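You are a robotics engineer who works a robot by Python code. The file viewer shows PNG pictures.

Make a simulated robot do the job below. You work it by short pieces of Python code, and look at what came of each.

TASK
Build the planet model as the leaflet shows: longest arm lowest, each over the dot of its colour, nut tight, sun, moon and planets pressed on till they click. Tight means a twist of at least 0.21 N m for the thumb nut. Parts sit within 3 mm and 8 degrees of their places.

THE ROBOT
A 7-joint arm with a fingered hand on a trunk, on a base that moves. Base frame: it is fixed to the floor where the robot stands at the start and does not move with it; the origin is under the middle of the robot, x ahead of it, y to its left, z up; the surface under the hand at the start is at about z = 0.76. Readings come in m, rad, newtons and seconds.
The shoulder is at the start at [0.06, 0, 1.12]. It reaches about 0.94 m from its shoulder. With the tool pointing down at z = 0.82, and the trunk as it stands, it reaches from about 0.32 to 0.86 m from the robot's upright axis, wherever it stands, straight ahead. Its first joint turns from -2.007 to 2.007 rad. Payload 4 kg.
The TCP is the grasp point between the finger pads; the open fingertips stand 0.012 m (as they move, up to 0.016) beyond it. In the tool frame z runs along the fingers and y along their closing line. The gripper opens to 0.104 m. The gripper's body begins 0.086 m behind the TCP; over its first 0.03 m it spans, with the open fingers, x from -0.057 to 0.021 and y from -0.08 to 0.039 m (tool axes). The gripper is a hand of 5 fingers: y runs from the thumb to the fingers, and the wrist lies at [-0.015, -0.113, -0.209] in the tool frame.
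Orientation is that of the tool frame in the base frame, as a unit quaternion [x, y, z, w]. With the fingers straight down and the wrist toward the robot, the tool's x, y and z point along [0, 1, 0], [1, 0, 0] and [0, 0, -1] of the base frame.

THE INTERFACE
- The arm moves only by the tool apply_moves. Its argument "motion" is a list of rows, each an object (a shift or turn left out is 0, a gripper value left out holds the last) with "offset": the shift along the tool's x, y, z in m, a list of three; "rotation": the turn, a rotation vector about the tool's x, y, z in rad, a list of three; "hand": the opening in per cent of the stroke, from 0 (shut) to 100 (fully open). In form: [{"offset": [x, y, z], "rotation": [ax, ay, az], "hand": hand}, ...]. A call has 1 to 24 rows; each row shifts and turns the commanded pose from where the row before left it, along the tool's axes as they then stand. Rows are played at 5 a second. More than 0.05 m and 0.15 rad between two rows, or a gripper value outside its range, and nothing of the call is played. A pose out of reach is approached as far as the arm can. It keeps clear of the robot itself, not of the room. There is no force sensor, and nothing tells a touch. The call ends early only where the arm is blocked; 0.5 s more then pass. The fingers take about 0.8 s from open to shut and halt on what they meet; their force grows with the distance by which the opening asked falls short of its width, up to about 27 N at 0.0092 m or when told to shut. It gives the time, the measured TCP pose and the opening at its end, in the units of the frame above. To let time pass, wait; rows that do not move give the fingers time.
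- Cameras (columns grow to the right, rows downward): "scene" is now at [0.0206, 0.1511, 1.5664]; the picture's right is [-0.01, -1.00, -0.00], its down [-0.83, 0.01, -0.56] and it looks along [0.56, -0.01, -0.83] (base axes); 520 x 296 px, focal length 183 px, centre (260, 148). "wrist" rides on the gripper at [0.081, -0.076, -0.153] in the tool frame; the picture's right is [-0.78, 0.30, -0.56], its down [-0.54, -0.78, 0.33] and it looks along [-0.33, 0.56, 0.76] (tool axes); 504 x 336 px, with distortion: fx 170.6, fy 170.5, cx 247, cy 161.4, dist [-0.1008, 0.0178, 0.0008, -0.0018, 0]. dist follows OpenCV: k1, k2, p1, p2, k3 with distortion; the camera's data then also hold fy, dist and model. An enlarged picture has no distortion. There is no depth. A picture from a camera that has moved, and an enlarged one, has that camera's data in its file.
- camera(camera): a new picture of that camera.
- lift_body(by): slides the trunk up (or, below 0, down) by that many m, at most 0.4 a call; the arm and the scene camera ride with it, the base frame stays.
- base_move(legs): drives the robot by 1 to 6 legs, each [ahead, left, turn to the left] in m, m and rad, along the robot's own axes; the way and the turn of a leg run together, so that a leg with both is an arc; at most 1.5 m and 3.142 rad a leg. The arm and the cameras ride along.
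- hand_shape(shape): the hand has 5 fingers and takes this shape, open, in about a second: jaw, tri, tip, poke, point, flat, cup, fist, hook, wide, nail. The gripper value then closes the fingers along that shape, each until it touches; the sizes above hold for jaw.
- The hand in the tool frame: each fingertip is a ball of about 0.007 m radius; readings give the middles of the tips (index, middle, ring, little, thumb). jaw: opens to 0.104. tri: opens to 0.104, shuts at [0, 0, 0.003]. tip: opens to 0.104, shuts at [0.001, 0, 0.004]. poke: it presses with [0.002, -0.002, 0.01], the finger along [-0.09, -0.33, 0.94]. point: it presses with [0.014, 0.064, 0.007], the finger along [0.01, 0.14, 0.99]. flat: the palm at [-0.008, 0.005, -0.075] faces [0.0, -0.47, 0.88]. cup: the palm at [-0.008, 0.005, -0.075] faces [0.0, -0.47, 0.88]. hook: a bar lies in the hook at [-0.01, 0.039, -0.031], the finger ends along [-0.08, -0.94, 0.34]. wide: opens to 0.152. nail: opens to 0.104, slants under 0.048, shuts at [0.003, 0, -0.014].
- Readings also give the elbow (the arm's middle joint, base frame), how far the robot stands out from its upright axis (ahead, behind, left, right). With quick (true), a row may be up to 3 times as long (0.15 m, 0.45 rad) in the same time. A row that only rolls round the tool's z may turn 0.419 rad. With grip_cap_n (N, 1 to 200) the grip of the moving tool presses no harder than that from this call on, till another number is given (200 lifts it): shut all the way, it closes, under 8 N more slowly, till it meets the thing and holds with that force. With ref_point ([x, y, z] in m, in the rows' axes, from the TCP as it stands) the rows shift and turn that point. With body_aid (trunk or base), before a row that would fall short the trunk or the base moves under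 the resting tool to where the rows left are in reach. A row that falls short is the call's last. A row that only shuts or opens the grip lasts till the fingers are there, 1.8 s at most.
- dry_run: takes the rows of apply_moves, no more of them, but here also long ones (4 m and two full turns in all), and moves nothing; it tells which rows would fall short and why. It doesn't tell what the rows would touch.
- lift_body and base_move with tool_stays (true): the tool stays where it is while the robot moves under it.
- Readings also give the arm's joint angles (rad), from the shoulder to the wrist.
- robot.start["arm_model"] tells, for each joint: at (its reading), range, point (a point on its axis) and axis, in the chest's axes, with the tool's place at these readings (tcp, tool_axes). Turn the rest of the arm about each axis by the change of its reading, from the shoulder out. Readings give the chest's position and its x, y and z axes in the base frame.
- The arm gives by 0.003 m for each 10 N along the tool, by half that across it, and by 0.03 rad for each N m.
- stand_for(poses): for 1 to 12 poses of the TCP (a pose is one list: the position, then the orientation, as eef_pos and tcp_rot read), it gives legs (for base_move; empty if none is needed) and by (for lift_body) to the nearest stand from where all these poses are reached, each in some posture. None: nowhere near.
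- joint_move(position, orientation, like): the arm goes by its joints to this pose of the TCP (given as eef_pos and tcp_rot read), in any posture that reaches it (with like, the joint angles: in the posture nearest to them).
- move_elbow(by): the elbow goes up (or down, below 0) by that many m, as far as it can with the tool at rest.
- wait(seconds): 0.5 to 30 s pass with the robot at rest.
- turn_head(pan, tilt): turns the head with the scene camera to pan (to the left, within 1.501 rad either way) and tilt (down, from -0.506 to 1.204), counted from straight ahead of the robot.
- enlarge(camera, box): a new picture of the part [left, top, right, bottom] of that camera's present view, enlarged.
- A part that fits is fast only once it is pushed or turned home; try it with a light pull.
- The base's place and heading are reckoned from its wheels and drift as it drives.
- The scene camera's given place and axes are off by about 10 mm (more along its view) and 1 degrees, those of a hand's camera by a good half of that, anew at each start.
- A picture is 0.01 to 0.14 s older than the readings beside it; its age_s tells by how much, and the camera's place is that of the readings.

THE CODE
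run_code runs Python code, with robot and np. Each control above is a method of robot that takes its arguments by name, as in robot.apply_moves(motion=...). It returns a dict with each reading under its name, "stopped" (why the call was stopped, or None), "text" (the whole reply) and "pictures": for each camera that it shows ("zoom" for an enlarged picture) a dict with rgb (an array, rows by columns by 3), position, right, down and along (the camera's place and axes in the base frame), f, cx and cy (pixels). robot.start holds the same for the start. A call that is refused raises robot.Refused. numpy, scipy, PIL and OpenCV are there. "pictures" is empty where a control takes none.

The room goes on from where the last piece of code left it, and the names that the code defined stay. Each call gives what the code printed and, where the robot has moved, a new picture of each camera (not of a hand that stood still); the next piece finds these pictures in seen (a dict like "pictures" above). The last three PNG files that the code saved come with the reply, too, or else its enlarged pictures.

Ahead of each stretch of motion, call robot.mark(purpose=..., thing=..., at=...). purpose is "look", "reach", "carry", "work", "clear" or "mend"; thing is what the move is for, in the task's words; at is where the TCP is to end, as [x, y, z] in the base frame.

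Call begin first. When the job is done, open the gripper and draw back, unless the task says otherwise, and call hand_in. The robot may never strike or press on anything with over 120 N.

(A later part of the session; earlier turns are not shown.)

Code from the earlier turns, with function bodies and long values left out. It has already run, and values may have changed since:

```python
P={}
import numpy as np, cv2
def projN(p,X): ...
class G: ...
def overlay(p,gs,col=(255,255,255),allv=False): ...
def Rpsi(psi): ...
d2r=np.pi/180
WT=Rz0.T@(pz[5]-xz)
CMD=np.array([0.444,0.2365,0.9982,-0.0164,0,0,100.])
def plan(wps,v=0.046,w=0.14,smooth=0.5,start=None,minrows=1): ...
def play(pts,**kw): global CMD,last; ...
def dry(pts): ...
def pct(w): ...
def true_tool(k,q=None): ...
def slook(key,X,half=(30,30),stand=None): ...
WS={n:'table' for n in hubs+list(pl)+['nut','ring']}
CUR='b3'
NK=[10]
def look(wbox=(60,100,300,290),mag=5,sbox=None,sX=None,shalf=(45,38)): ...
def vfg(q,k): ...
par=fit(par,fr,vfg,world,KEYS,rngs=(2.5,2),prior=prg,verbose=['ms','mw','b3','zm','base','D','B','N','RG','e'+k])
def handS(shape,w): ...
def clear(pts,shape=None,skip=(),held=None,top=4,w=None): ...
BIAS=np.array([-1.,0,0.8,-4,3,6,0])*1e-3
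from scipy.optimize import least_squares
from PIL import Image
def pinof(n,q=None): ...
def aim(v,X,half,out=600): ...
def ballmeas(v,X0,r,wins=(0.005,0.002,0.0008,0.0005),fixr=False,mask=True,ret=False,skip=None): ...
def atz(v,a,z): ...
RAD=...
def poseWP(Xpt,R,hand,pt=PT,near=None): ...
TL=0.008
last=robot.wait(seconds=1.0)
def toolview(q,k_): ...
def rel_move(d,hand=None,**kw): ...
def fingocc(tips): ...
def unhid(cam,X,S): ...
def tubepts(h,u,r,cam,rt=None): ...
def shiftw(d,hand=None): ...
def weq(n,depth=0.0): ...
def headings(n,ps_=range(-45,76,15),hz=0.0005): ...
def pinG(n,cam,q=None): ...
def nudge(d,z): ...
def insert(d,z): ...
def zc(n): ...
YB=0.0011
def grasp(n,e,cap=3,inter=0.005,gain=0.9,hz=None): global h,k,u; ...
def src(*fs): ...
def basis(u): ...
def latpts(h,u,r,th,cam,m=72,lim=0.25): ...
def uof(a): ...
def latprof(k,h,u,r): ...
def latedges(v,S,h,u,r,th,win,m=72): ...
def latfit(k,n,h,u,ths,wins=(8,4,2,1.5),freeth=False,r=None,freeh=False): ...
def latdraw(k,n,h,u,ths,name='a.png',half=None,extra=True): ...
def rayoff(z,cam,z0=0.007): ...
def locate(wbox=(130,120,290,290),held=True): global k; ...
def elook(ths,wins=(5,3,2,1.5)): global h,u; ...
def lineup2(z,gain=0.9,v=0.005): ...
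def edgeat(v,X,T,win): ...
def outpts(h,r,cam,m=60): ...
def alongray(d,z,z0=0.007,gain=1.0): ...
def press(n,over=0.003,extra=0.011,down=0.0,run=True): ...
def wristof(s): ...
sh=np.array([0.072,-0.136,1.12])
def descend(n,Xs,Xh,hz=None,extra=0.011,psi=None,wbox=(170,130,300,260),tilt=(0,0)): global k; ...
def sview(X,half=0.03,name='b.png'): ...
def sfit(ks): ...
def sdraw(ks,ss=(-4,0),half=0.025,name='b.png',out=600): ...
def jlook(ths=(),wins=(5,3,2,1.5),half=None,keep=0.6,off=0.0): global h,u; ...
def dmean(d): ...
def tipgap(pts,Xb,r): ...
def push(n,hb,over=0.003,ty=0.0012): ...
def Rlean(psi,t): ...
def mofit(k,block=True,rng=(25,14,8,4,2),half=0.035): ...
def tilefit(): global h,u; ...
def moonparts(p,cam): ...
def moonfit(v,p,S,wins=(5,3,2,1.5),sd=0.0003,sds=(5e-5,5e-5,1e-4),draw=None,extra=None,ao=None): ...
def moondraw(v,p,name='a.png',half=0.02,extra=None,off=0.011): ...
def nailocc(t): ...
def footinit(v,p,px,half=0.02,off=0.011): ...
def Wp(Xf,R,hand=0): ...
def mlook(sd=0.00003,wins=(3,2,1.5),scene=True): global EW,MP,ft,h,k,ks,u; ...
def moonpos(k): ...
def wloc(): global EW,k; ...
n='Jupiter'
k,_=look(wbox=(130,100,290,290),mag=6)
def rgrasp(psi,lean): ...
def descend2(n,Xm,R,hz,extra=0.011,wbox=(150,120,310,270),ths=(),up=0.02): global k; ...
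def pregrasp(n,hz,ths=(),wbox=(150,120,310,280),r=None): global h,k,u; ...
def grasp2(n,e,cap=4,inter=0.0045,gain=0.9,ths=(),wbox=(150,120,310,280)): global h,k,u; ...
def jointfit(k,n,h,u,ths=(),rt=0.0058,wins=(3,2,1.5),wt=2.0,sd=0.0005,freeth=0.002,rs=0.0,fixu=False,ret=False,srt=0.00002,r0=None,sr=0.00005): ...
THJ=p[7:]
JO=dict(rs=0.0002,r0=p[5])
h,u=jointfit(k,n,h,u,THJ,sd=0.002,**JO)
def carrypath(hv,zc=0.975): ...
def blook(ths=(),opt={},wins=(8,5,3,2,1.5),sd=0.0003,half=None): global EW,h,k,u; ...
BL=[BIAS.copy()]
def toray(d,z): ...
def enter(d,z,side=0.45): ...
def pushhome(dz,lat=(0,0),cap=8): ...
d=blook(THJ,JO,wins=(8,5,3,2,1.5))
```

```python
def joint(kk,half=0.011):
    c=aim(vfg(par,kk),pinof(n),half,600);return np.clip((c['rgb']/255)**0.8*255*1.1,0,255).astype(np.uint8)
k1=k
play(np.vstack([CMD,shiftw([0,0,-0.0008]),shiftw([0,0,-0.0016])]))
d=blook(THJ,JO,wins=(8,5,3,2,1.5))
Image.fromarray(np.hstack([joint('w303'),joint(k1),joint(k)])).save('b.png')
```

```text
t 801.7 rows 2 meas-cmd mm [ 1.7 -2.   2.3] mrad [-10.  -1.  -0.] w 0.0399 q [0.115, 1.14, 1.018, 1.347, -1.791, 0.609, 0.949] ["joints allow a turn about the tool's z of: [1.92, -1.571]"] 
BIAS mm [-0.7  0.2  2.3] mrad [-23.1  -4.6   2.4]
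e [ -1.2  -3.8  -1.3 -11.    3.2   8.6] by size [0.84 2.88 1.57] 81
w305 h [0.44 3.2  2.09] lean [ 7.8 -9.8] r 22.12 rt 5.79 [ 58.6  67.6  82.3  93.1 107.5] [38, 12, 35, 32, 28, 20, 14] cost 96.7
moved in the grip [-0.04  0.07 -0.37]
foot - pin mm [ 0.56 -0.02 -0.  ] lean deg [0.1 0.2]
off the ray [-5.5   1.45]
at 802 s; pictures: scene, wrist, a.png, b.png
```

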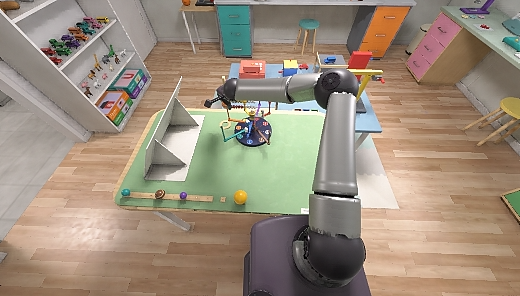

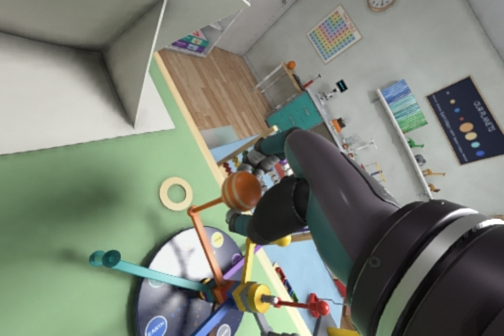

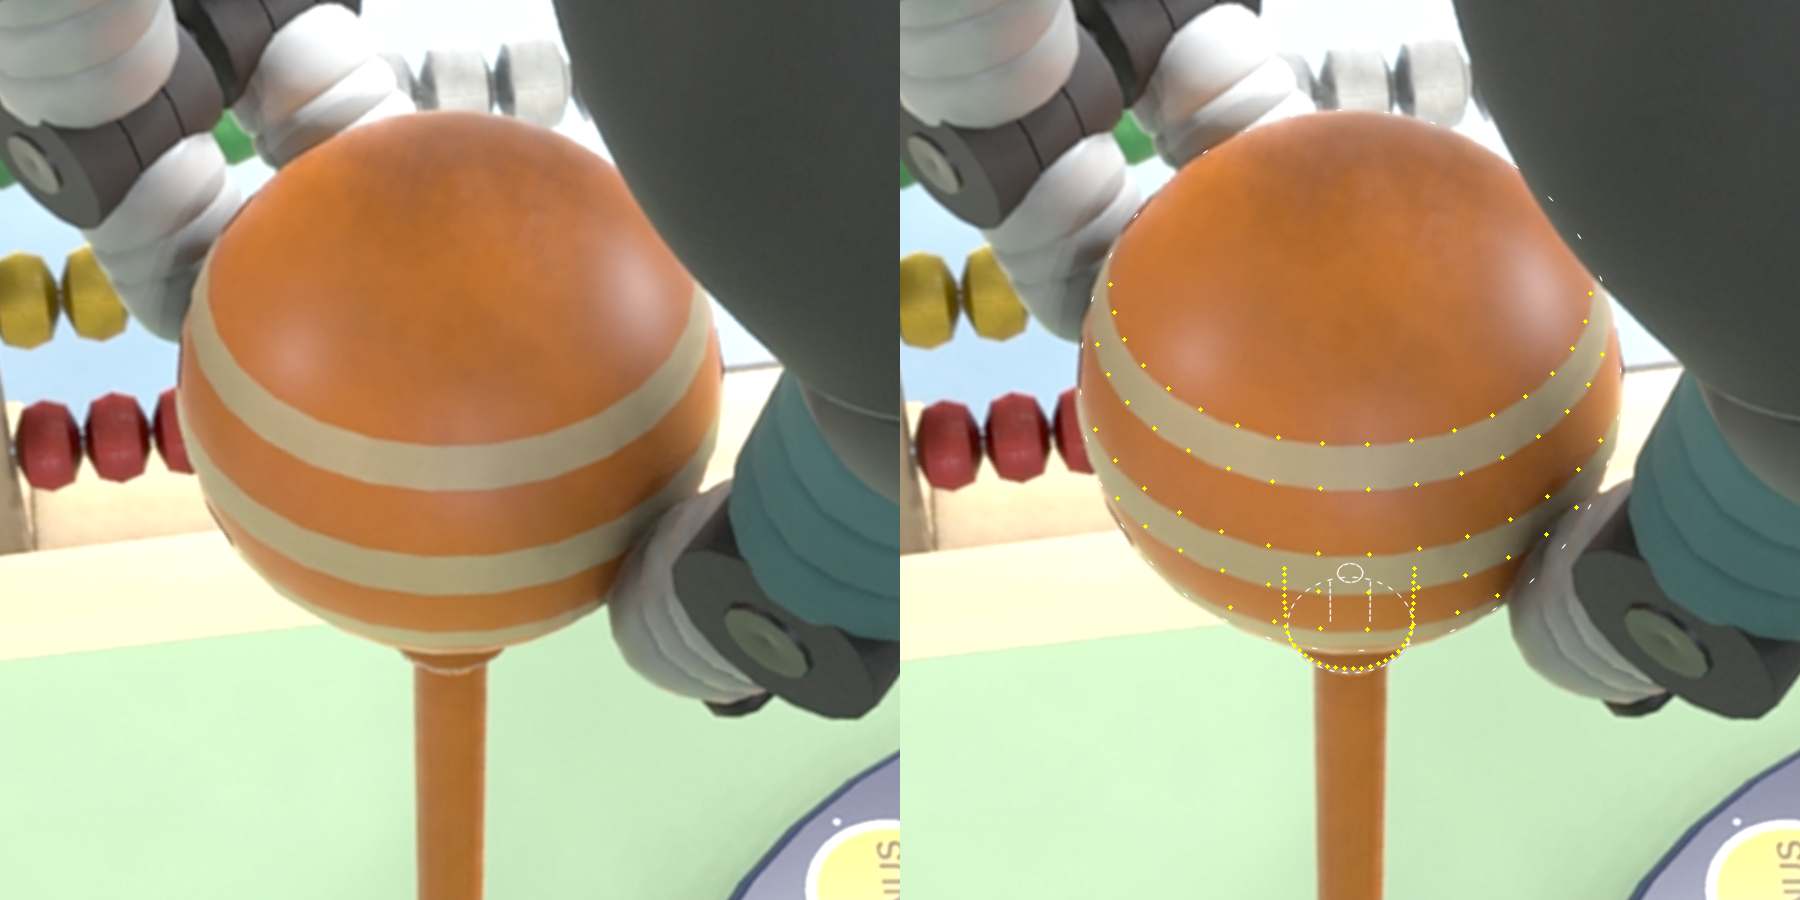

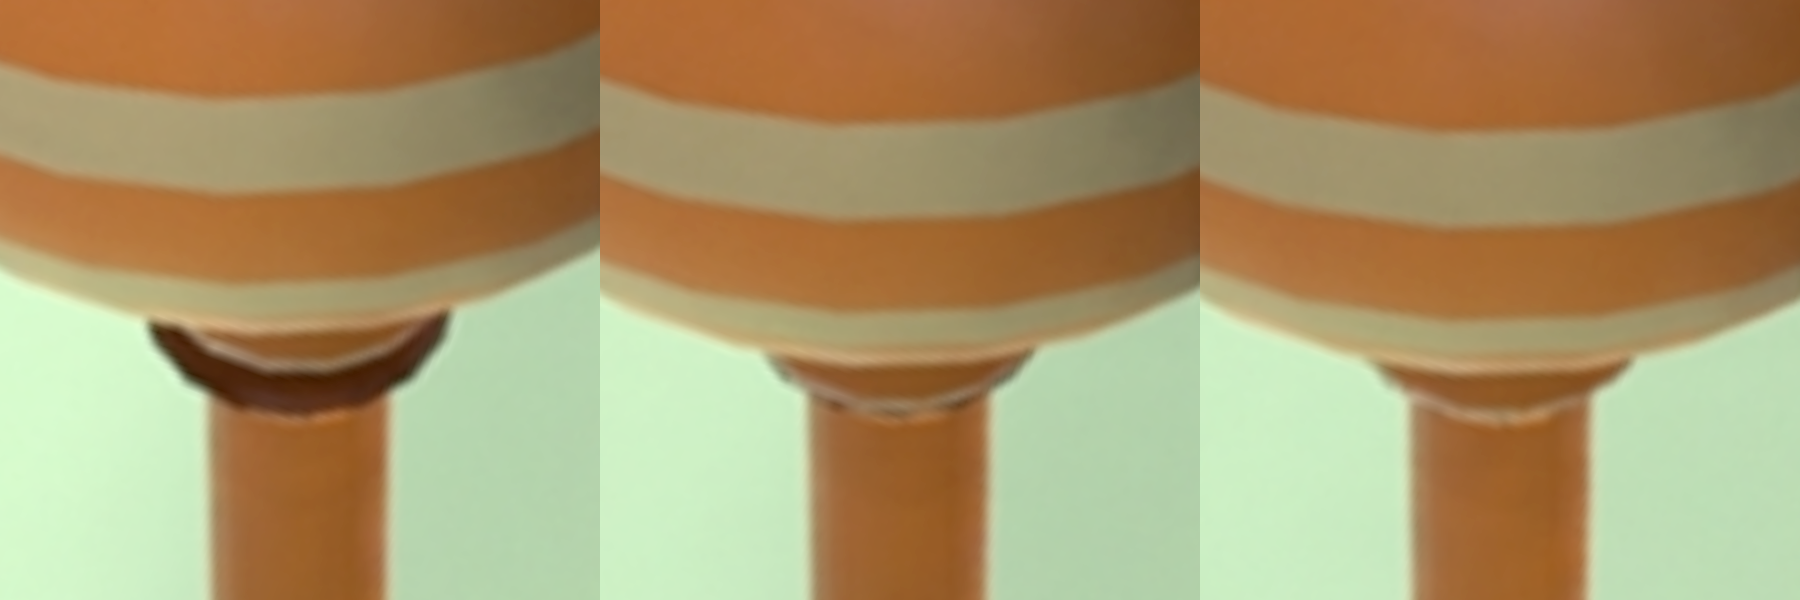

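```python
def lightpull(dz=0.009,cap=2):
    play(np.vstack([CMD]+[shiftw([0,0,dz*f]) for f in (0.35,0.6,0.8,1)]),grip_cap_n=cap)
k1=k;lightpull(0.009)
h=h+[0,0,0.004];d=blook(THJ,JO,wins=(8,5,3,2,1.5))
Image.fromarray(np.hstack([joint(k1),joint(k)])).save('b.png')
```

```text
t 803.1 rows 4 meas-cmd mm [ 1.4 -2.  -3. ] mrad [-10.  -2.   3.] w 0.0371 q [0.117, 1.133, 1.023, 1.346, -1.768, 0.613, 0.93] ["joints allow a turn about the tool's z of: [1.92, -1.571]"] 
BIAS mm [-0.5  0.2 -2.2] mrad [-22.3  -6.5   4.7]
e [ -1.7  -5.4  -0.2 -12.2   3.8   8.3] by size [1.26 1.93 6.08] 83
w306 h [0.93 2.24 6.68] lean [ 7.9 -9.9] r 22.10 rt 5.79 [ 58.6  67.6  82.3  93.1 107.5] [39, 9, 36, 32, 28, 18, 14] cost 88.6
moved in the grip [ 0.49 -0.96  0.6 ]
foot - pin mm [ 0.47 -0.23 -0.2 ] lean deg [-0.2  0.1]
off the ray [-5.55  1.25]
at 803 s; pictures: scene, wrist, a.png, b.png
```

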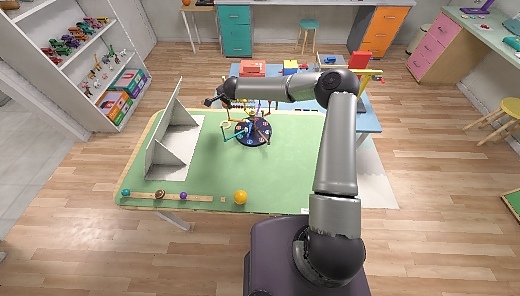

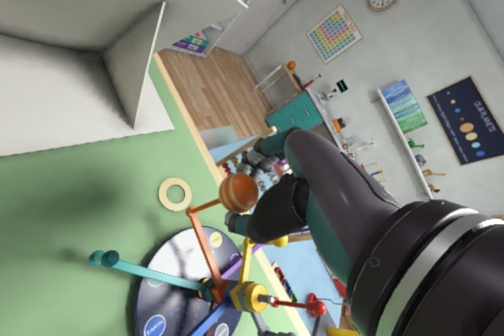

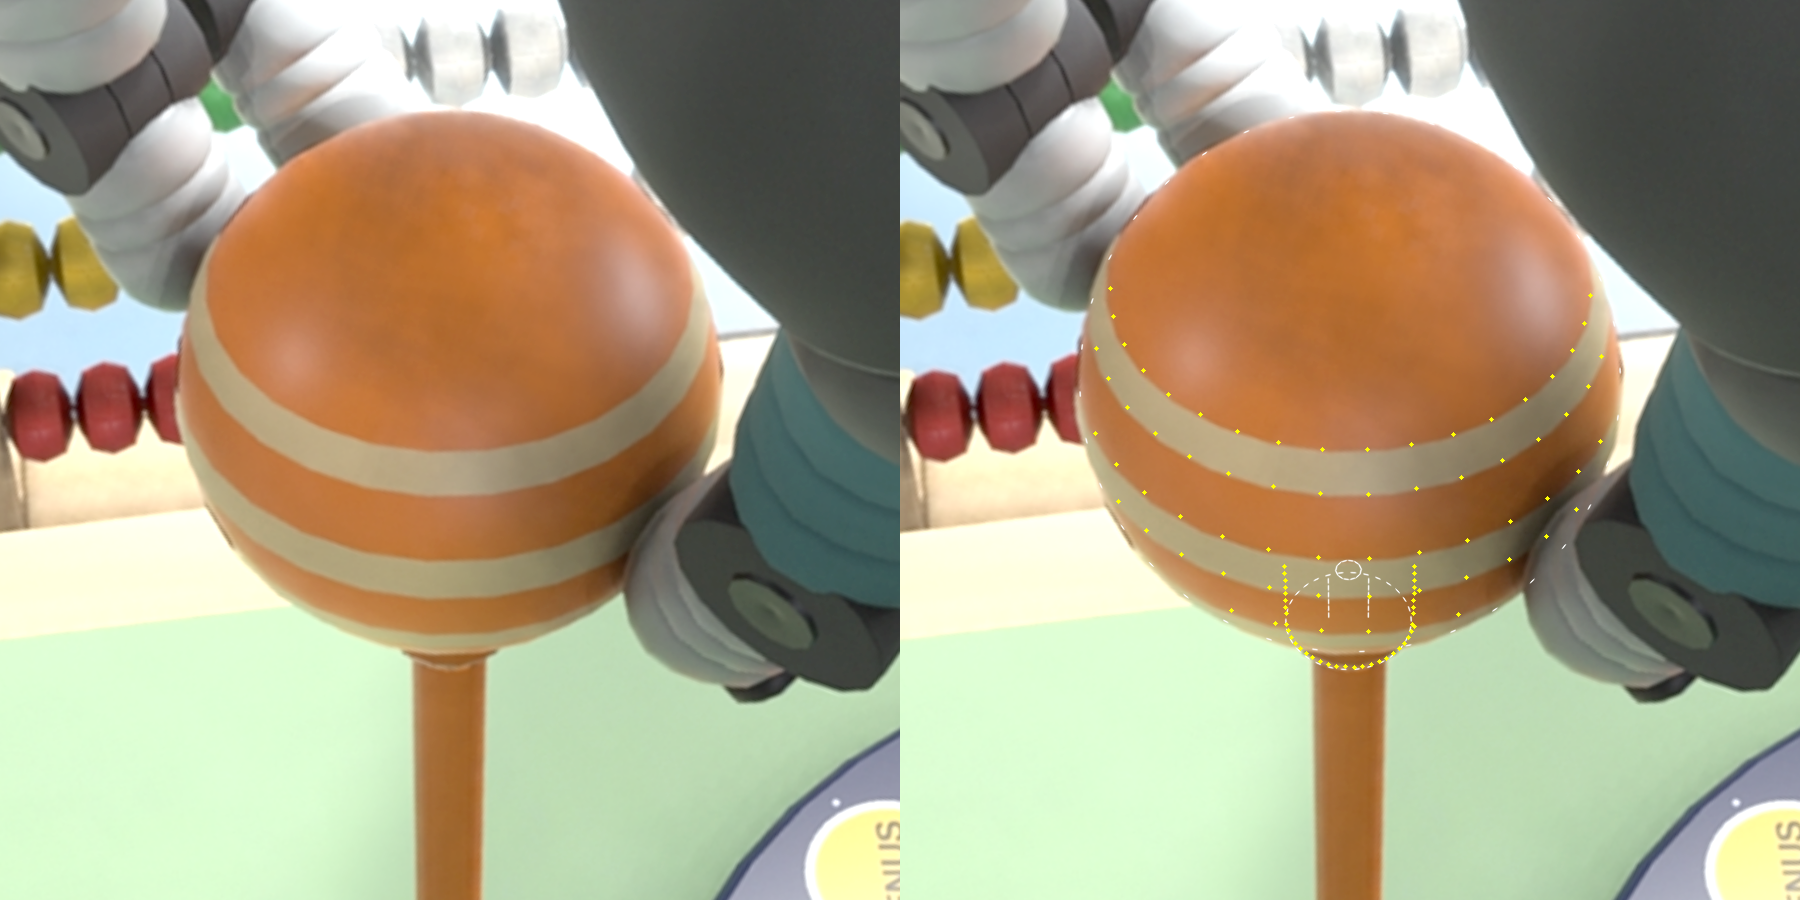

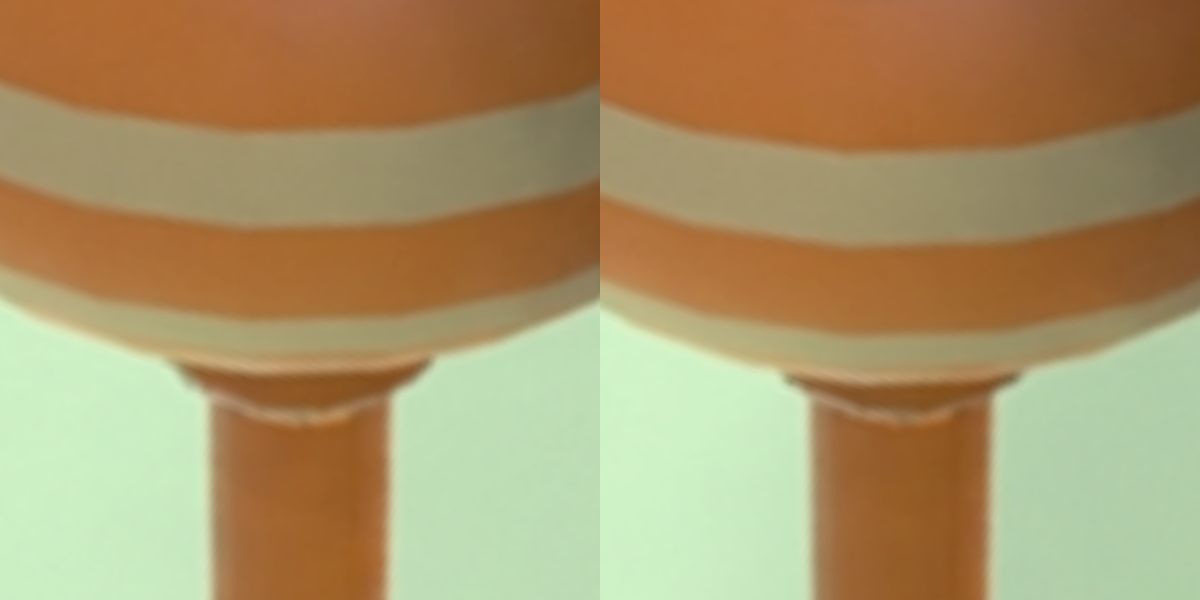

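```python
WS[n]='on';par[n]=np.r_[pinof(n)+[0,0,RAD[n]+TL],RAD[n]]
n='Saturn';print(par[n],pinof(n),weq(n));headings(n,ps_=range(-45,106,15))
NK[0]+=1;ks='s%d'%NK[0];slook(ks,par[n][:3],(20,16),CUR);c=aim(vfg(par,ks),par[n][:3],0.04,800);Image.fromarray(c['rgb']).save('b.png')
for p in (0,20,40,60):
    R=rgrasp(p*d2r,12*d2r);X=par[n][:3];print(p,np.round(X+R@WT,2),'%.3f'%np.linalg.norm(X+R@WT-sh),end=' ');g=poseWP(X,R,55,pt=np.array([0,0.0015,0.003]));clear(np.vstack([g,g]),skip=(n,))
```

```text
[0.3198 0.4341 0.8001 0.018 ] [ 0.5541 -0.0369  0.9171] (np.float64(0.03519349550499537), np.float64(0.0006000000000000004))
Saturn pick  [(-45, 44), (-30, 44), (-15, 44), (0, 42), (15, 39), (30, 38), (45, 38), (60, 30), (75, 22), (90, 18), (105, 21)]
Saturn place [(-45, 69), (-30, 70), (-15, 65), (0, 64), (15, 59), (30, 53), (45, 49), (60, 48), (75, 48), (90, 48), (105, 52)]
0 [0.18 0.45 0.99] 0.609 clear (1 rows): index-leaflet 40mm@0.0; palm-leaflet 51mm@0.0; curl-Neptune 58mm@0.0; curl-leaflet 64mm@0.0
20 [0.18 0.4  0.99] 0.562 clear (1 rows): index-leaflet 39mm@0.0; palm-leaflet 57mm@0.0; curl-leaflet 59mm@0.0; curl-Neptune 60mm@0.0
40 [0.2  0.35 0.99] 0.524 clear (1 rows): index-leaflet 41mm@0.0; curl-leaflet 52mm@0.0; palm-leaflet 52mm@0.0; thumb-Neptune 53mm@0.0
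60 [0.24 0.32 0.99] 0.500 clear (1 rows): thumb-Neptune 38mm@0.0; palm-leaflet 43mm@0.0; curl-leaflet 43mm@0.0; index-leaflet 46mm@0.0
at 803 s; pictures: b.png
```

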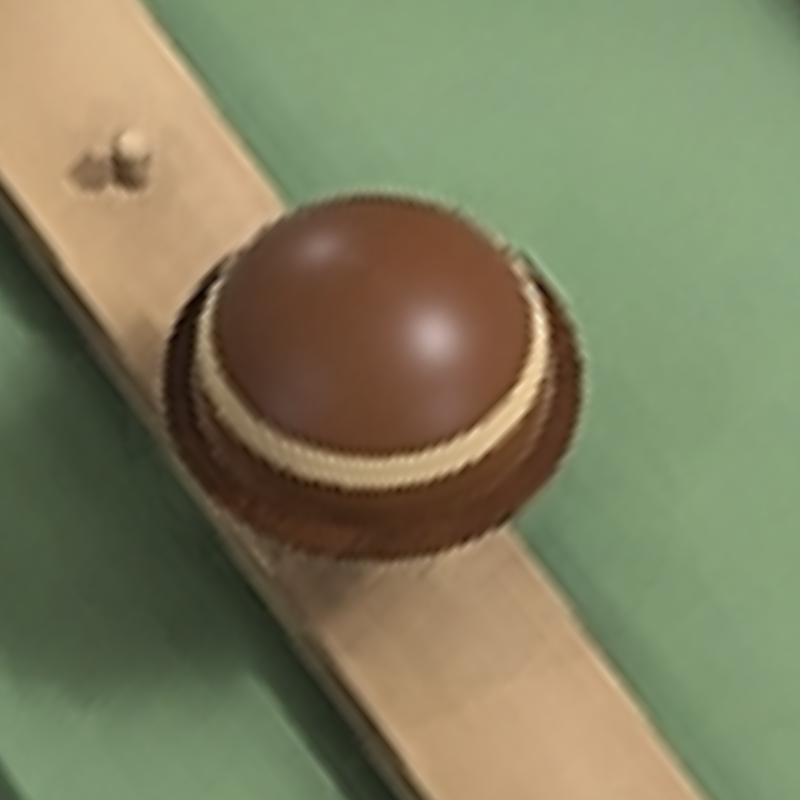

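```python
def reach2(n,R,op,dz,openw):
    "let go, rise along the fingers, and fly to hover over n"
    o=CMD.copy();o[6]=pct(openw);a0=rel_move([0,0,-0.032],o[6]);BIAS[:]=[0.001,0.001,0,-0.005,0,0,0]
    hv=poseWP(par[n][:3]+[0,0,dz],R,op,pt=np.array([0.0003,0.0015,0.003]));a=a0.copy();a[2]=max(a0[2]+0.012,1.0);a[:2]+=0.15*(np.array([0.35,0.23])-a[:2])
    b=hv.copy();b[:3]=[0.35,min(0.23,hv[1]),0.955];c_=hv.copy();c_[2]=max(0.885,hv[2]+0.03);c_[0]-=0.012 if hv[1]>0.36 else 0
    m=(a+b)/2;m[2]=a[2];w_=[a0,a,m,b]+([np.r_[0.305,0.34,0.92,hv[3:]]] if hv[1]>0.42 else [])+[c_,hv]
    p=plan(w_,start=o,smooth=0.5);return np.vstack([CMD,p[:-1],0.3*p[-2]+0.7*p[-1],p[-1]])
ps=20*d2r;B0=BIAS.copy();pts=reach2(n,Rpsi(ps),pct(0.060),0.034,0.057);clear(pts[2:],top=6);dry(pts);print(np.round(pts[:5],3))
```

```text
clear (16 rows): index-Jupiter 12mm@0.0; thumb-Jupiter 17mm@0.0; index-Saturn 20mm@16.0; thumb-Saturn 22mm@16.0; index-leaflet 24mm@15.0; palm-leaflet 38mm@15.3
dry: every row is in reach
fingertips at the last pose, as now bent (base frame): [[0.345, 0.452, 0.833], [0.35, 0.435, 0.833], [0.323, 0.408, 0.897], [0.327, 0.398, 0.903], [0.296, 0.425, 0.833]]
[[ 0.705  0.16   0.955  0.54  -0.026 -0.22  33.473]
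 [ 0.705  0.16   0.955  0.54  -0.026 -0.22  54.808]
 [ 0.696  0.162  0.975  0.54  -0.026 -0.22  54.808]
 [ 0.665  0.168  0.994  0.538 -0.026 -0.218 54.83 ]
 [ 0.622  0.176  1.     0.524 -0.024 -0.202 55.051]]
at 803 s; pictures: scene, wrist
```

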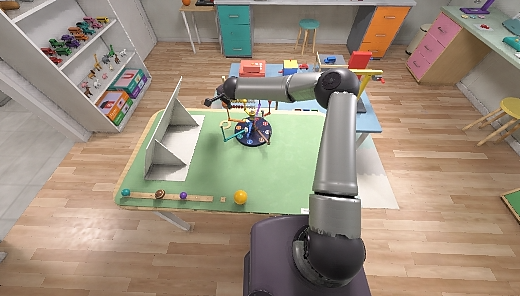

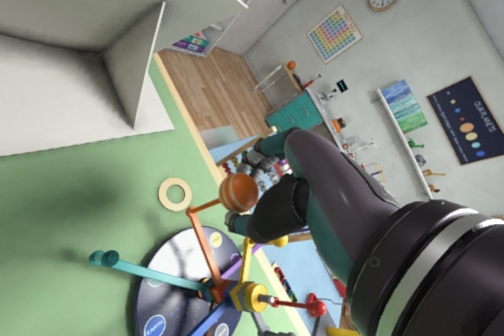

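```python
robot.mark(purpose='clear',thing='Jupiter',at=[float(x) for x in pts[3][:3]])
play(pts[:2],grip_cap_n=4)
robot.mark(purpose='reach',thing='Saturn',at=[float(x) for x in par[n][:3]])
play(pts[1:])
k,_=look(wbox=(150,120,310,280),mag=6)
c=aim(vfg(par,k),par[n][:3],0.04,1100);c['rgb']=np.clip((c['rgb']/255)**0.7*255*1.1,0,255).astype(np.uint8);Image.fromarray(c['rgb']).save('a.png')
```

```text
t 804.6 rows 1 meas-cmd mm [ 1.9 -1.3 -2.1] mrad [-10.  -2.   3.] w 0.06 q [0.115, 1.131, 1.023, 1.344, -1.766, 0.614, 0.929] ["joints allow a turn about the tool's z of: [1.92, -1.571]"] 
t 808.6 rows 17 meas-cmd mm [ 2.3  0.3 -1.8] mrad [-9. -0.  3.] w 0.0601 q [-0.759, 1.29, 0.958, 1.374, -1.831, 1.169, 1.897] ["joints allow a turn about the tool's z of: [1.396, -1.047]"]
at 809 s; pictures: scene, wrist, a.png
```

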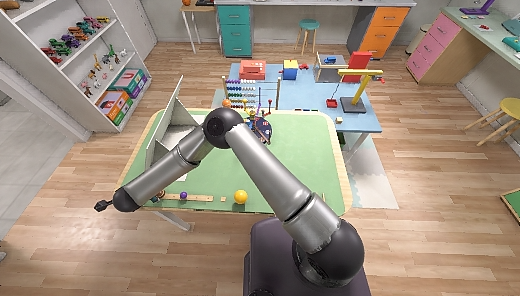

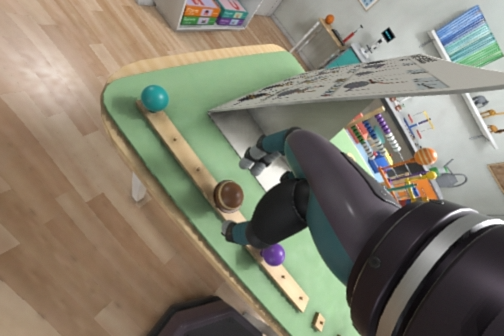

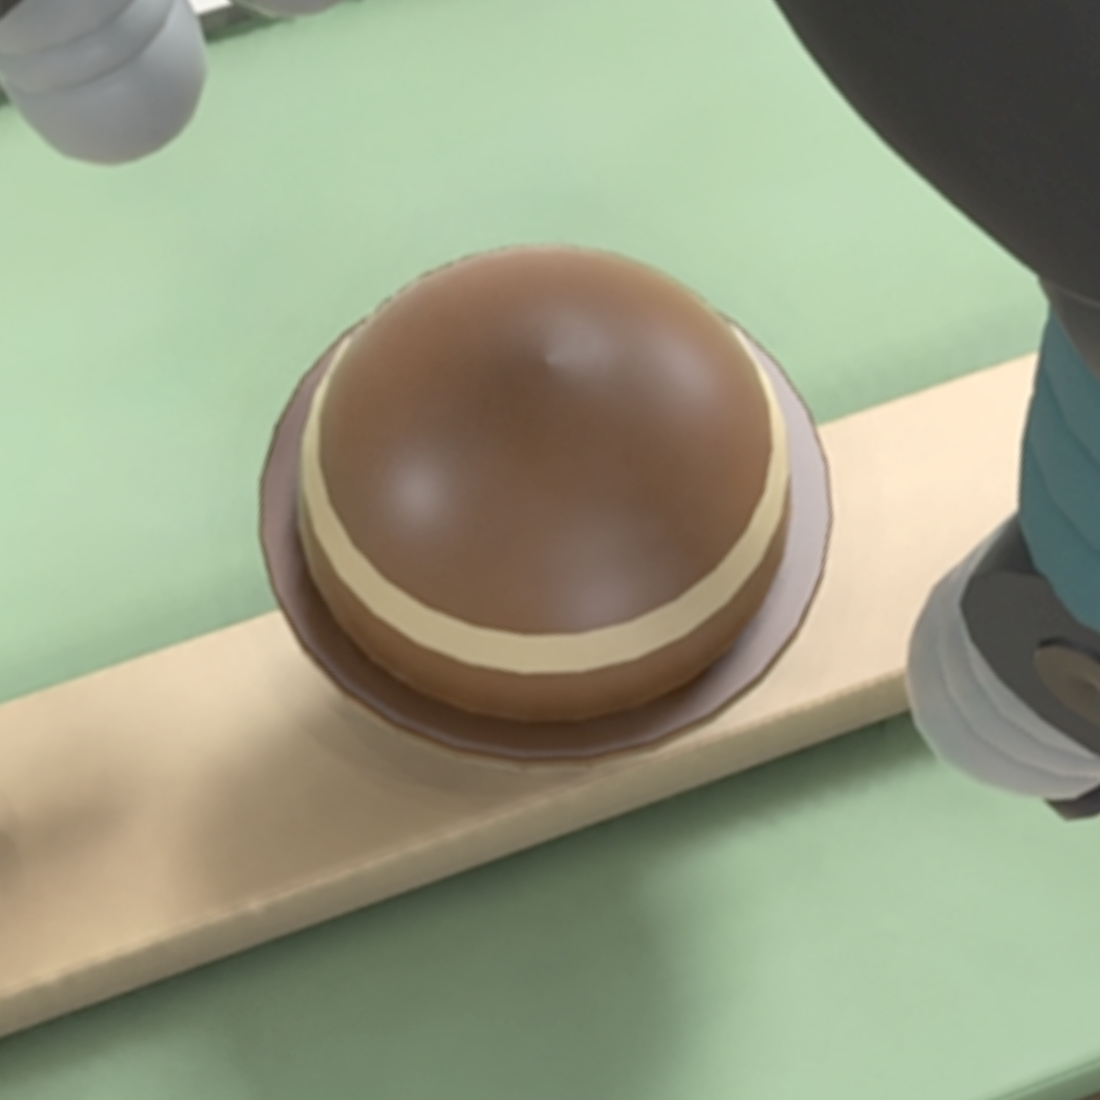

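```python
def circ3(h,u,z,rho,m=72):
    e1,e2=basis(u);a=np.arange(m)*2*np.pi/m;N=np.outer(np.cos(a),e1)+np.outer(np.sin(a),e2);return h-u*z+rho*N,-np.outer(np.sin(a),e1)+np.outer(np.cos(a),e2),N
def satparts(p,cam):
    "p: lean 2, ball 3, r, band z/rho x2, ledge top z, rho, ledge bottom z, rho"
    uu=uof(p[:2]);hh=p[2:5];B=np.r_[hh,p[5]+0.0003][None];o=[];w=cam-hh;w/=np.linalg.norm(w);wh=w-uu*(w@uu);wh/=np.linalg.norm(wh)
    X,T=outpts(hh,p[5],cam,90);o.append((X,T,((X-hh)@-uu)>p[6]+0.0008))
    for j in (6,8):
        X,T,N=circ3(hh,uu,p[j],p[j+1]);D=cam-X;D/=np.linalg.norm(D,axis=1,keepdims=True);o.append((X,T,((X-hh)*D).sum(1)/p[5]>0.22))
    X,T,N=circ3(hh,uu,p[10],p[11]);o.append((X,T,unhid(cam,X,B)&(N@wh<0.15)))
    X,T,N=circ3(hh,uu,p[12],p[13]);o.append((X,T,N@wh>0.3))
    return o
def satfit(k,p,free=False,wins=(5,3,2,1.5),sd=0.001,fixu=False):
    v=toolview(par,k);cam=v['position'];S=np.vstack([fingocc(P[k]['tips']),handS('tri',0.04)['thumb'][-8:]]);p0=p.copy();a0=(p[2:5]-cam)/np.linalg.norm(p[2:5]-cam)
    for win in wins:
        E=[]
        for X,T,ok in satparts(p,cam):
            ok=ok&unhid(cam,X,S);Q,gm=edgeat(v,X,T,win);ok&=gm>1.5;E.append((Q[ok],ok,np.sqrt(np.minimum(gm[ok],8)/8)))
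        def res(p):
            out=[]
            for (X,T,_),(Q,ok,w) in zip(satparts(p,cam),E):
                if ok.any(): uv=projN(v,X[ok]);t=projN(v,X[ok]+T[ok]*1e-4)-uv;t/=np.linalg.norm(t,axis=1,keepdims=True);out.append(((Q-uv)*np.c_[-t[:,1],t[:,0]]).sum(1)*w/0.35)
            o=np.concatenate(out);o=np.sign(o)*np.sqrt(np.log1p(o*o))
            return np.r_[o,(p[2:5]-p0[2:5])@a0/sd,(p[5]-p0[5])/2e-5,(p[6:]-p0[6:])/(0.002 if free else 2e-5),(p[:2]-p0[:2])/(1e-4 if fixu else 1)]
        p=least_squares(res,p,x_scale=np.r_[.01,.01,[1e-4]*12]).x
    print(k,'h',np.round(p[2:5]*1e3,2),'lean',np.round(np.degrees(np.arcsin(p[:2])),1),np.round(p[5:]*1e3,2) if free else '',[int(e[1].sum()) for e in E],'cost %.0f'%(res(p)**2).sum());return p
def satdraw(k,p,name='a.png',half=0.034,extra=True):
    X,R=true_tool(k);h,u=p[2:5],uof(p[:2]);c=aim(vfg(par,k),X+R@(h+u*0.008),half,900);c['rgb']=np.clip((c['rgb']/255)**0.7*255*1.1,0,255).astype(np.uint8)
    I=overlay(c,pinG(n,c['position']),allv=True).copy() if extra else c['rgb'].copy();cam=toolview(par,k)['position']
    Xp=np.vstack([A[ok][::2] for A,_,ok in satparts(p,cam)]+[tubepts(h,u,RAD[n],cam)[0]])@R.T+X
    for q_ in projN(c,Xp): cv2.circle(I,(int(q_[0]),int(q_[1])),2,(255,255,0),-1)
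    Image.fromarray(np.hstack([c['rgb'],I])).save(name)
X,R=true_tool(k);v=vfg(par,k);D=c['along']+c['right']*(546-550)/c['f']+c['down']*(491-550)/c['f'];Xh=atz(v,D,par[n][2]);h=R.T@(Xh-X);u=R.T@[0,0,-1.];print(Xh,np.linalg.norm(Xh-v['position']))
SP=np.r_[u[:2],h,0.018,0.0085,0.016,0.0055,0.0172,-0.002,0.0208,-0.0035,0.0208]
SP=satfit(k,SP,free=True,wins=(10,6,4,3,2,1.5),sd=0.003,fixu=True);satdraw(k,SP,extra=False);print(X+R@SP[2:5])
```

```text
[0.3244 0.4323 0.8001] 0.21802599287286956
w308 h [-1.71  5.12 35.2 ] lean [0.1 0. ] [18.    8.11 16.05  4.9  17.37 -1.47 21.14 -1.8  21.19] [13, 41, 33, 21, 28] cost 59
[0.3241 0.4325 0.8009]
at 809 s; pictures: a.png
```

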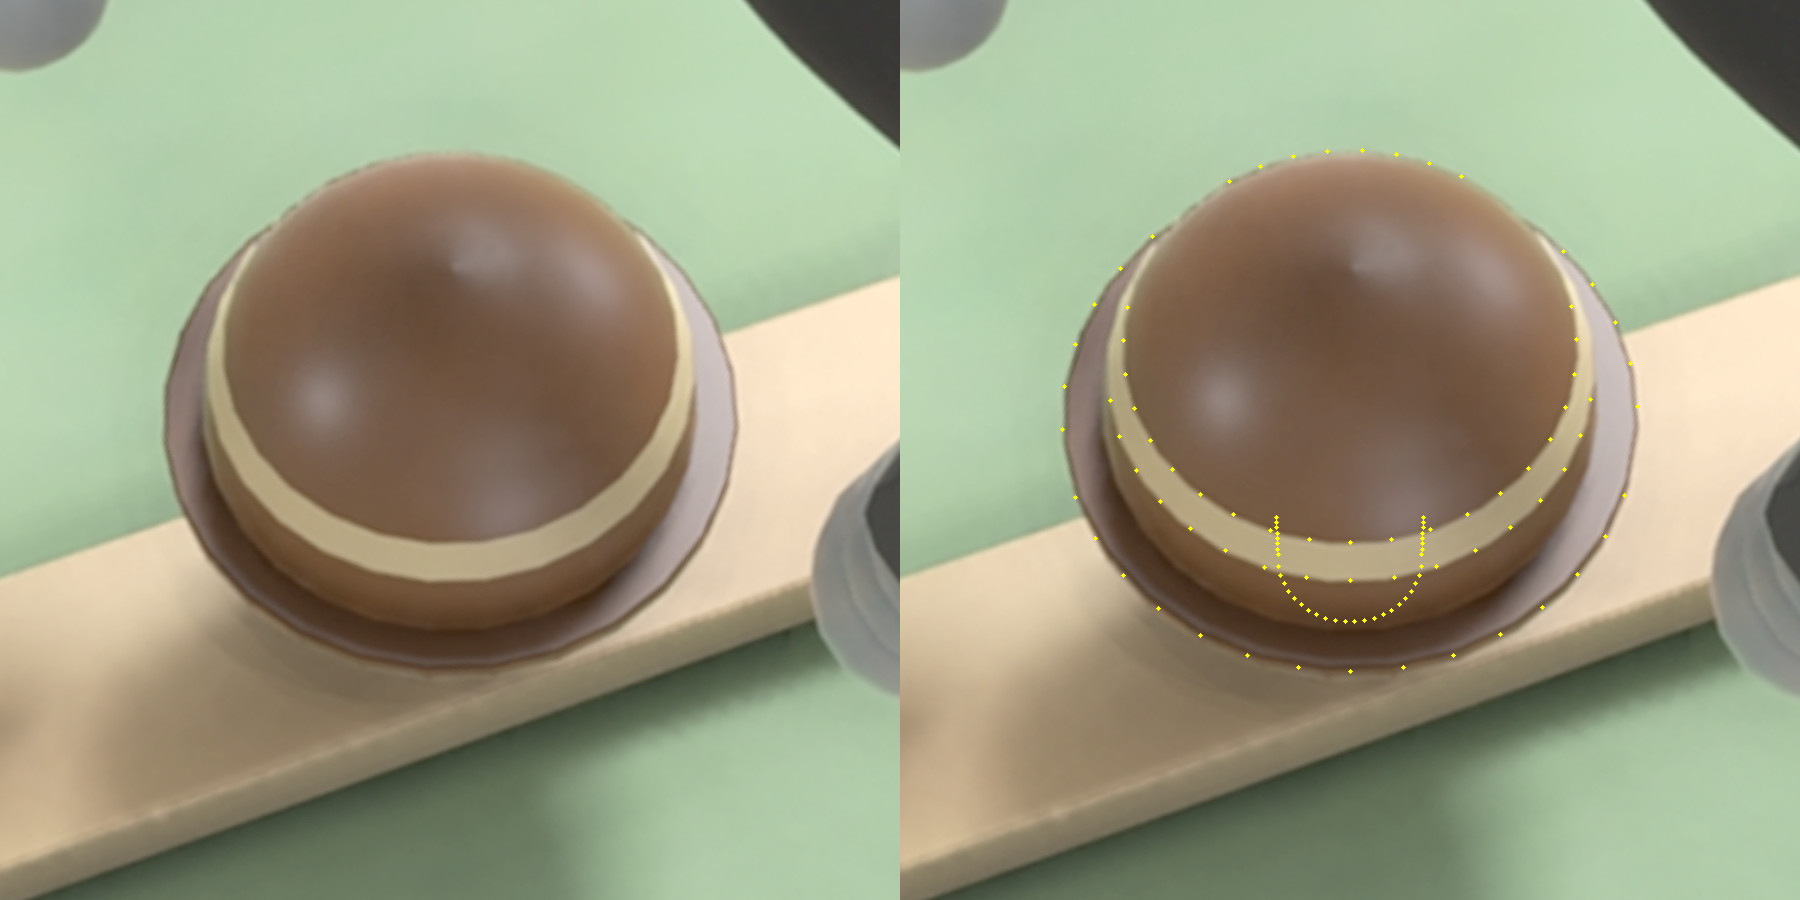

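```python
Xm=X+R@SP[2:5];Xm=0.5*(Xm+Xh);HZS=0.0086
pts=descend2(n,Xm,Rpsi(ps),HZS,extra=0.010,up=0.014);play(pts)
k,_=look(wbox=(150,120,310,280),mag=6);X,R=true_tool(k);u0=R.T@[0,0,-1.]
v=vfg(par,k);a,dd,ni=ballmeas(v,Xm,0.0175,wins=(0.005,0.002,0.0008));SP[2:5]=R.T@(atz(v,a,Xm[2])-X);SP[:2]=u0[:2];print(np.round(SP[2:5]*1e3,1))
SP[2:5]=R.T@(Xm-X);SP=satfit(k,SP,wins=(16,10,6,4,3,2,1.5),sd=0.004,fixu=True);satdraw(k,SP,extra=False)
w,yb=weq(n,0.0053);e=SP[2:5]-[0.0003,yb+YB,HZS];print('off by',np.round(e*1e3,1),np.round(X+R@SP[2:5],4),np.array(last['fingertips'])[[0,1,4]].tolist())
```

```text
BIAS mm [ 1.2  0.1 -1. ] mrad [-8.4 -2.4 -0.7]
clear (3 rows): index-leaflet 25mm@0.0; palm-leaflet 38mm@1.0; curl-leaflet 41mm@0.0; curl-Neptune 58mm@3.0
gap to the planet [20, 16, 9, 4]
t 809.7 rows 3 meas-cmd mm [ 1.1  0.4 -1.1] mrad [-6. -3.  2.] w 0.0429 q [-0.768, 1.33, 0.922, 1.358, -1.862, 1.136, 1.923] ["joints allow a turn about the tool's z of: [1.396, -1.047]"] 
[2.1 0.9 8.1]
w309 h [1.92 1.19 8.84] lean [0.1 0.1]  [10, 39, 32, 20, 19] cost 55
off by [ 1.6 -0.5  0.2] [0.3226 0.4324 0.7998] [[0.0088, 0.0289, 0.0036], [-0.0085, 0.0289, 0.0041], [-0.0002, -0.0279, 0.0031]]
at 810 s; pictures: scene, wrist, a.png
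```

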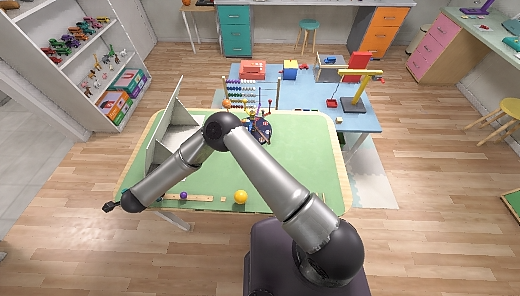

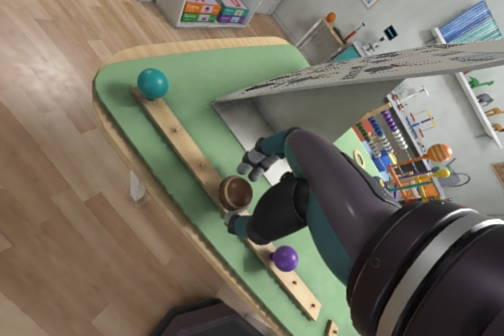

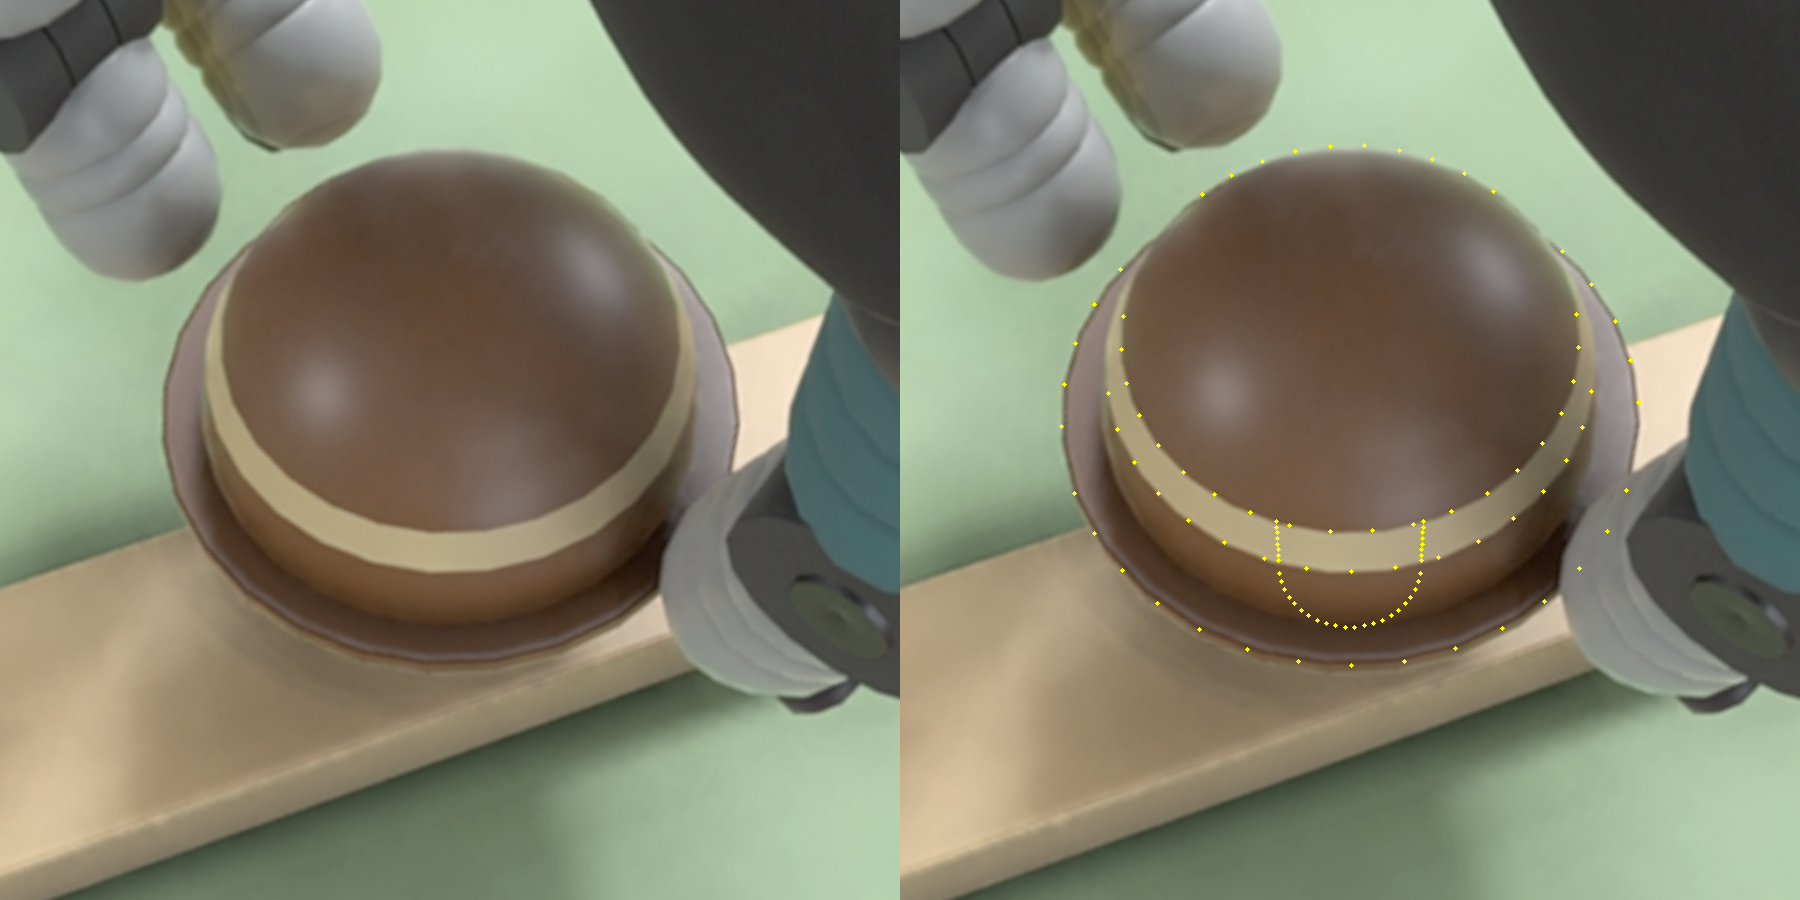

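```python
s1=rel_move(0.9*e*[1,1,0.5]+[0,0,0.0002],pct(w+0.005));s2=s1.copy();s2[6]=pct(w-0.007)
play(np.vstack([CMD,s1,s1,s2,s2]),grip_cap_n=4);t=np.array(last['fingertips'])[[0,1,4]];print(t.tolist(),w)
k,_=look(wbox=(150,120,310,280),mag=6);SP[2:5]-=0.9*e;SP=satfit(k,SP,wins=(14,10,6,4,3,2,1.5),sd=0.003);satdraw(k,SP,extra=False);h=SP[2:5].copy();u=uof(SP[:2])
print('tips over the middle',np.round((h-t)@u*1e3,1),'gaps',np.round((np.linalg.norm(t-h,axis=1)-0.025)*1e3,1))
```

```text
t 811.0 rows 4 meas-cmd mm [ 3.4  0.4 -0.2] mrad [-6. -3.  2.] w 0.0348 q [-0.771, 1.33, 0.922, 1.353, -1.859, 1.136, 1.92] ["joints allow a turn about the tool's z of: [1.396, -1.047]"] 
[[0.008, 0.0254, 0.0035], [-0.0078, 0.0234, 0.0025], [-0.0001, -0.0241, 0.0025]] 0.034036557626443656
w310 h [0.85 1.73 9.79] lean [ 0.4 -1.3]  [14, 39, 29, 11, 19] cost 73
tips over the middle [6.8 7.8 6.7] gaps [ 0.5 -0.6  1.9]
at 814 s; pictures: scene, wrist, a.png
```

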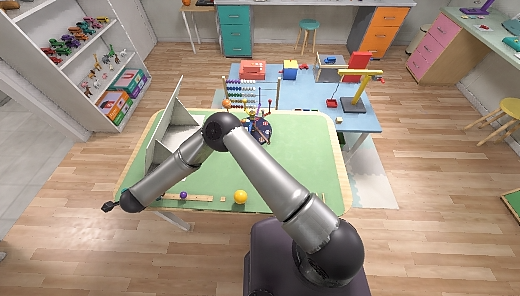

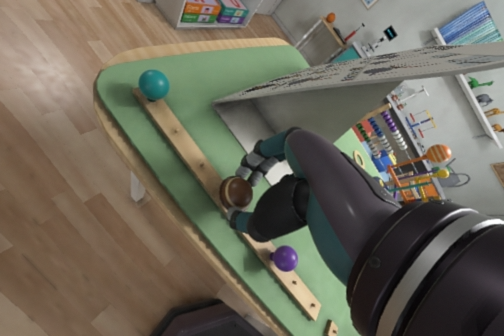

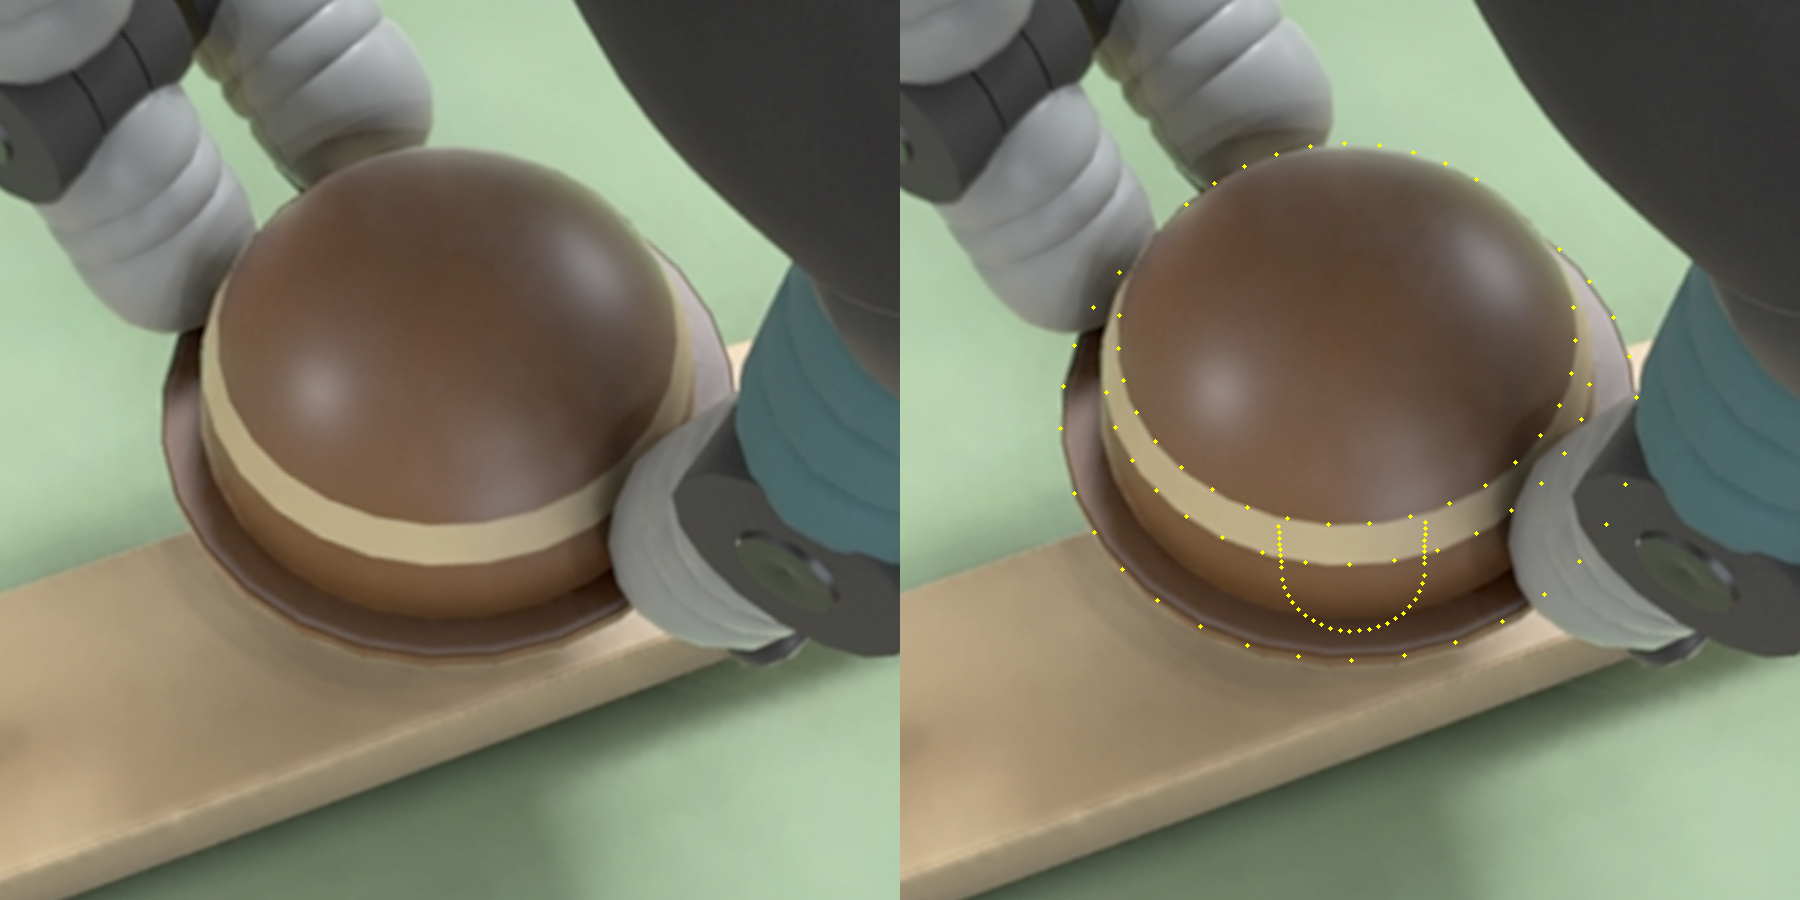

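```python
r=robot.camera(camera='wrist');print(r.get('fingertips'),r.get('gripper_width'))
robot.mark(purpose='carry',thing='Saturn',at=[float(x) for x in pinof(n)+[0,0,RAD[n]+TL]])
play(np.vstack([CMD,shiftw([0,0,0.002]),shiftw([0,0,0.005])]));t=np.array(last['fingertips'])[[0,1,4]];print(t.tolist())
k,_=look(wbox=(150,120,310,280),mag=6);SP=satfit(k,SP,wins=(14,10,6,4,3,2,1.5),sd=0.003);satdraw(k,SP,extra=False);h=SP[2:5].copy();u=uof(SP[:2])
print('tips over the middle',np.round((h-t)@u*1e3,1),'gaps',np.round((np.linalg.norm(t-h,axis=1)-0.025)*1e3,1))
```

```text
None None
t 818.2 rows 2 meas-cmd mm [ 3.3  1.2 -1.1] mrad [-4.  1.  2.] w 0.0319 q [-0.763, 1.34, 0.941, 1.353, -1.873, 1.15, 1.915] ["joints allow a turn about the tool's z of: [1.396, -1.047]"] 
[[0.0076, 0.0225, 0.0038], [-0.0084, 0.0227, 0.0027], [-0.0001, -0.0232, 0.0032]]
w311 h [ 0.89  2.04 10.64] lean [-0.7 -0.4]  [15, 39, 26, 10, 17] cost 44
tips over the middle [7.  8.  7.3] gaps [-2.4 -1.   1.3]
at 818 s; pictures: scene, wrist, a.png
```

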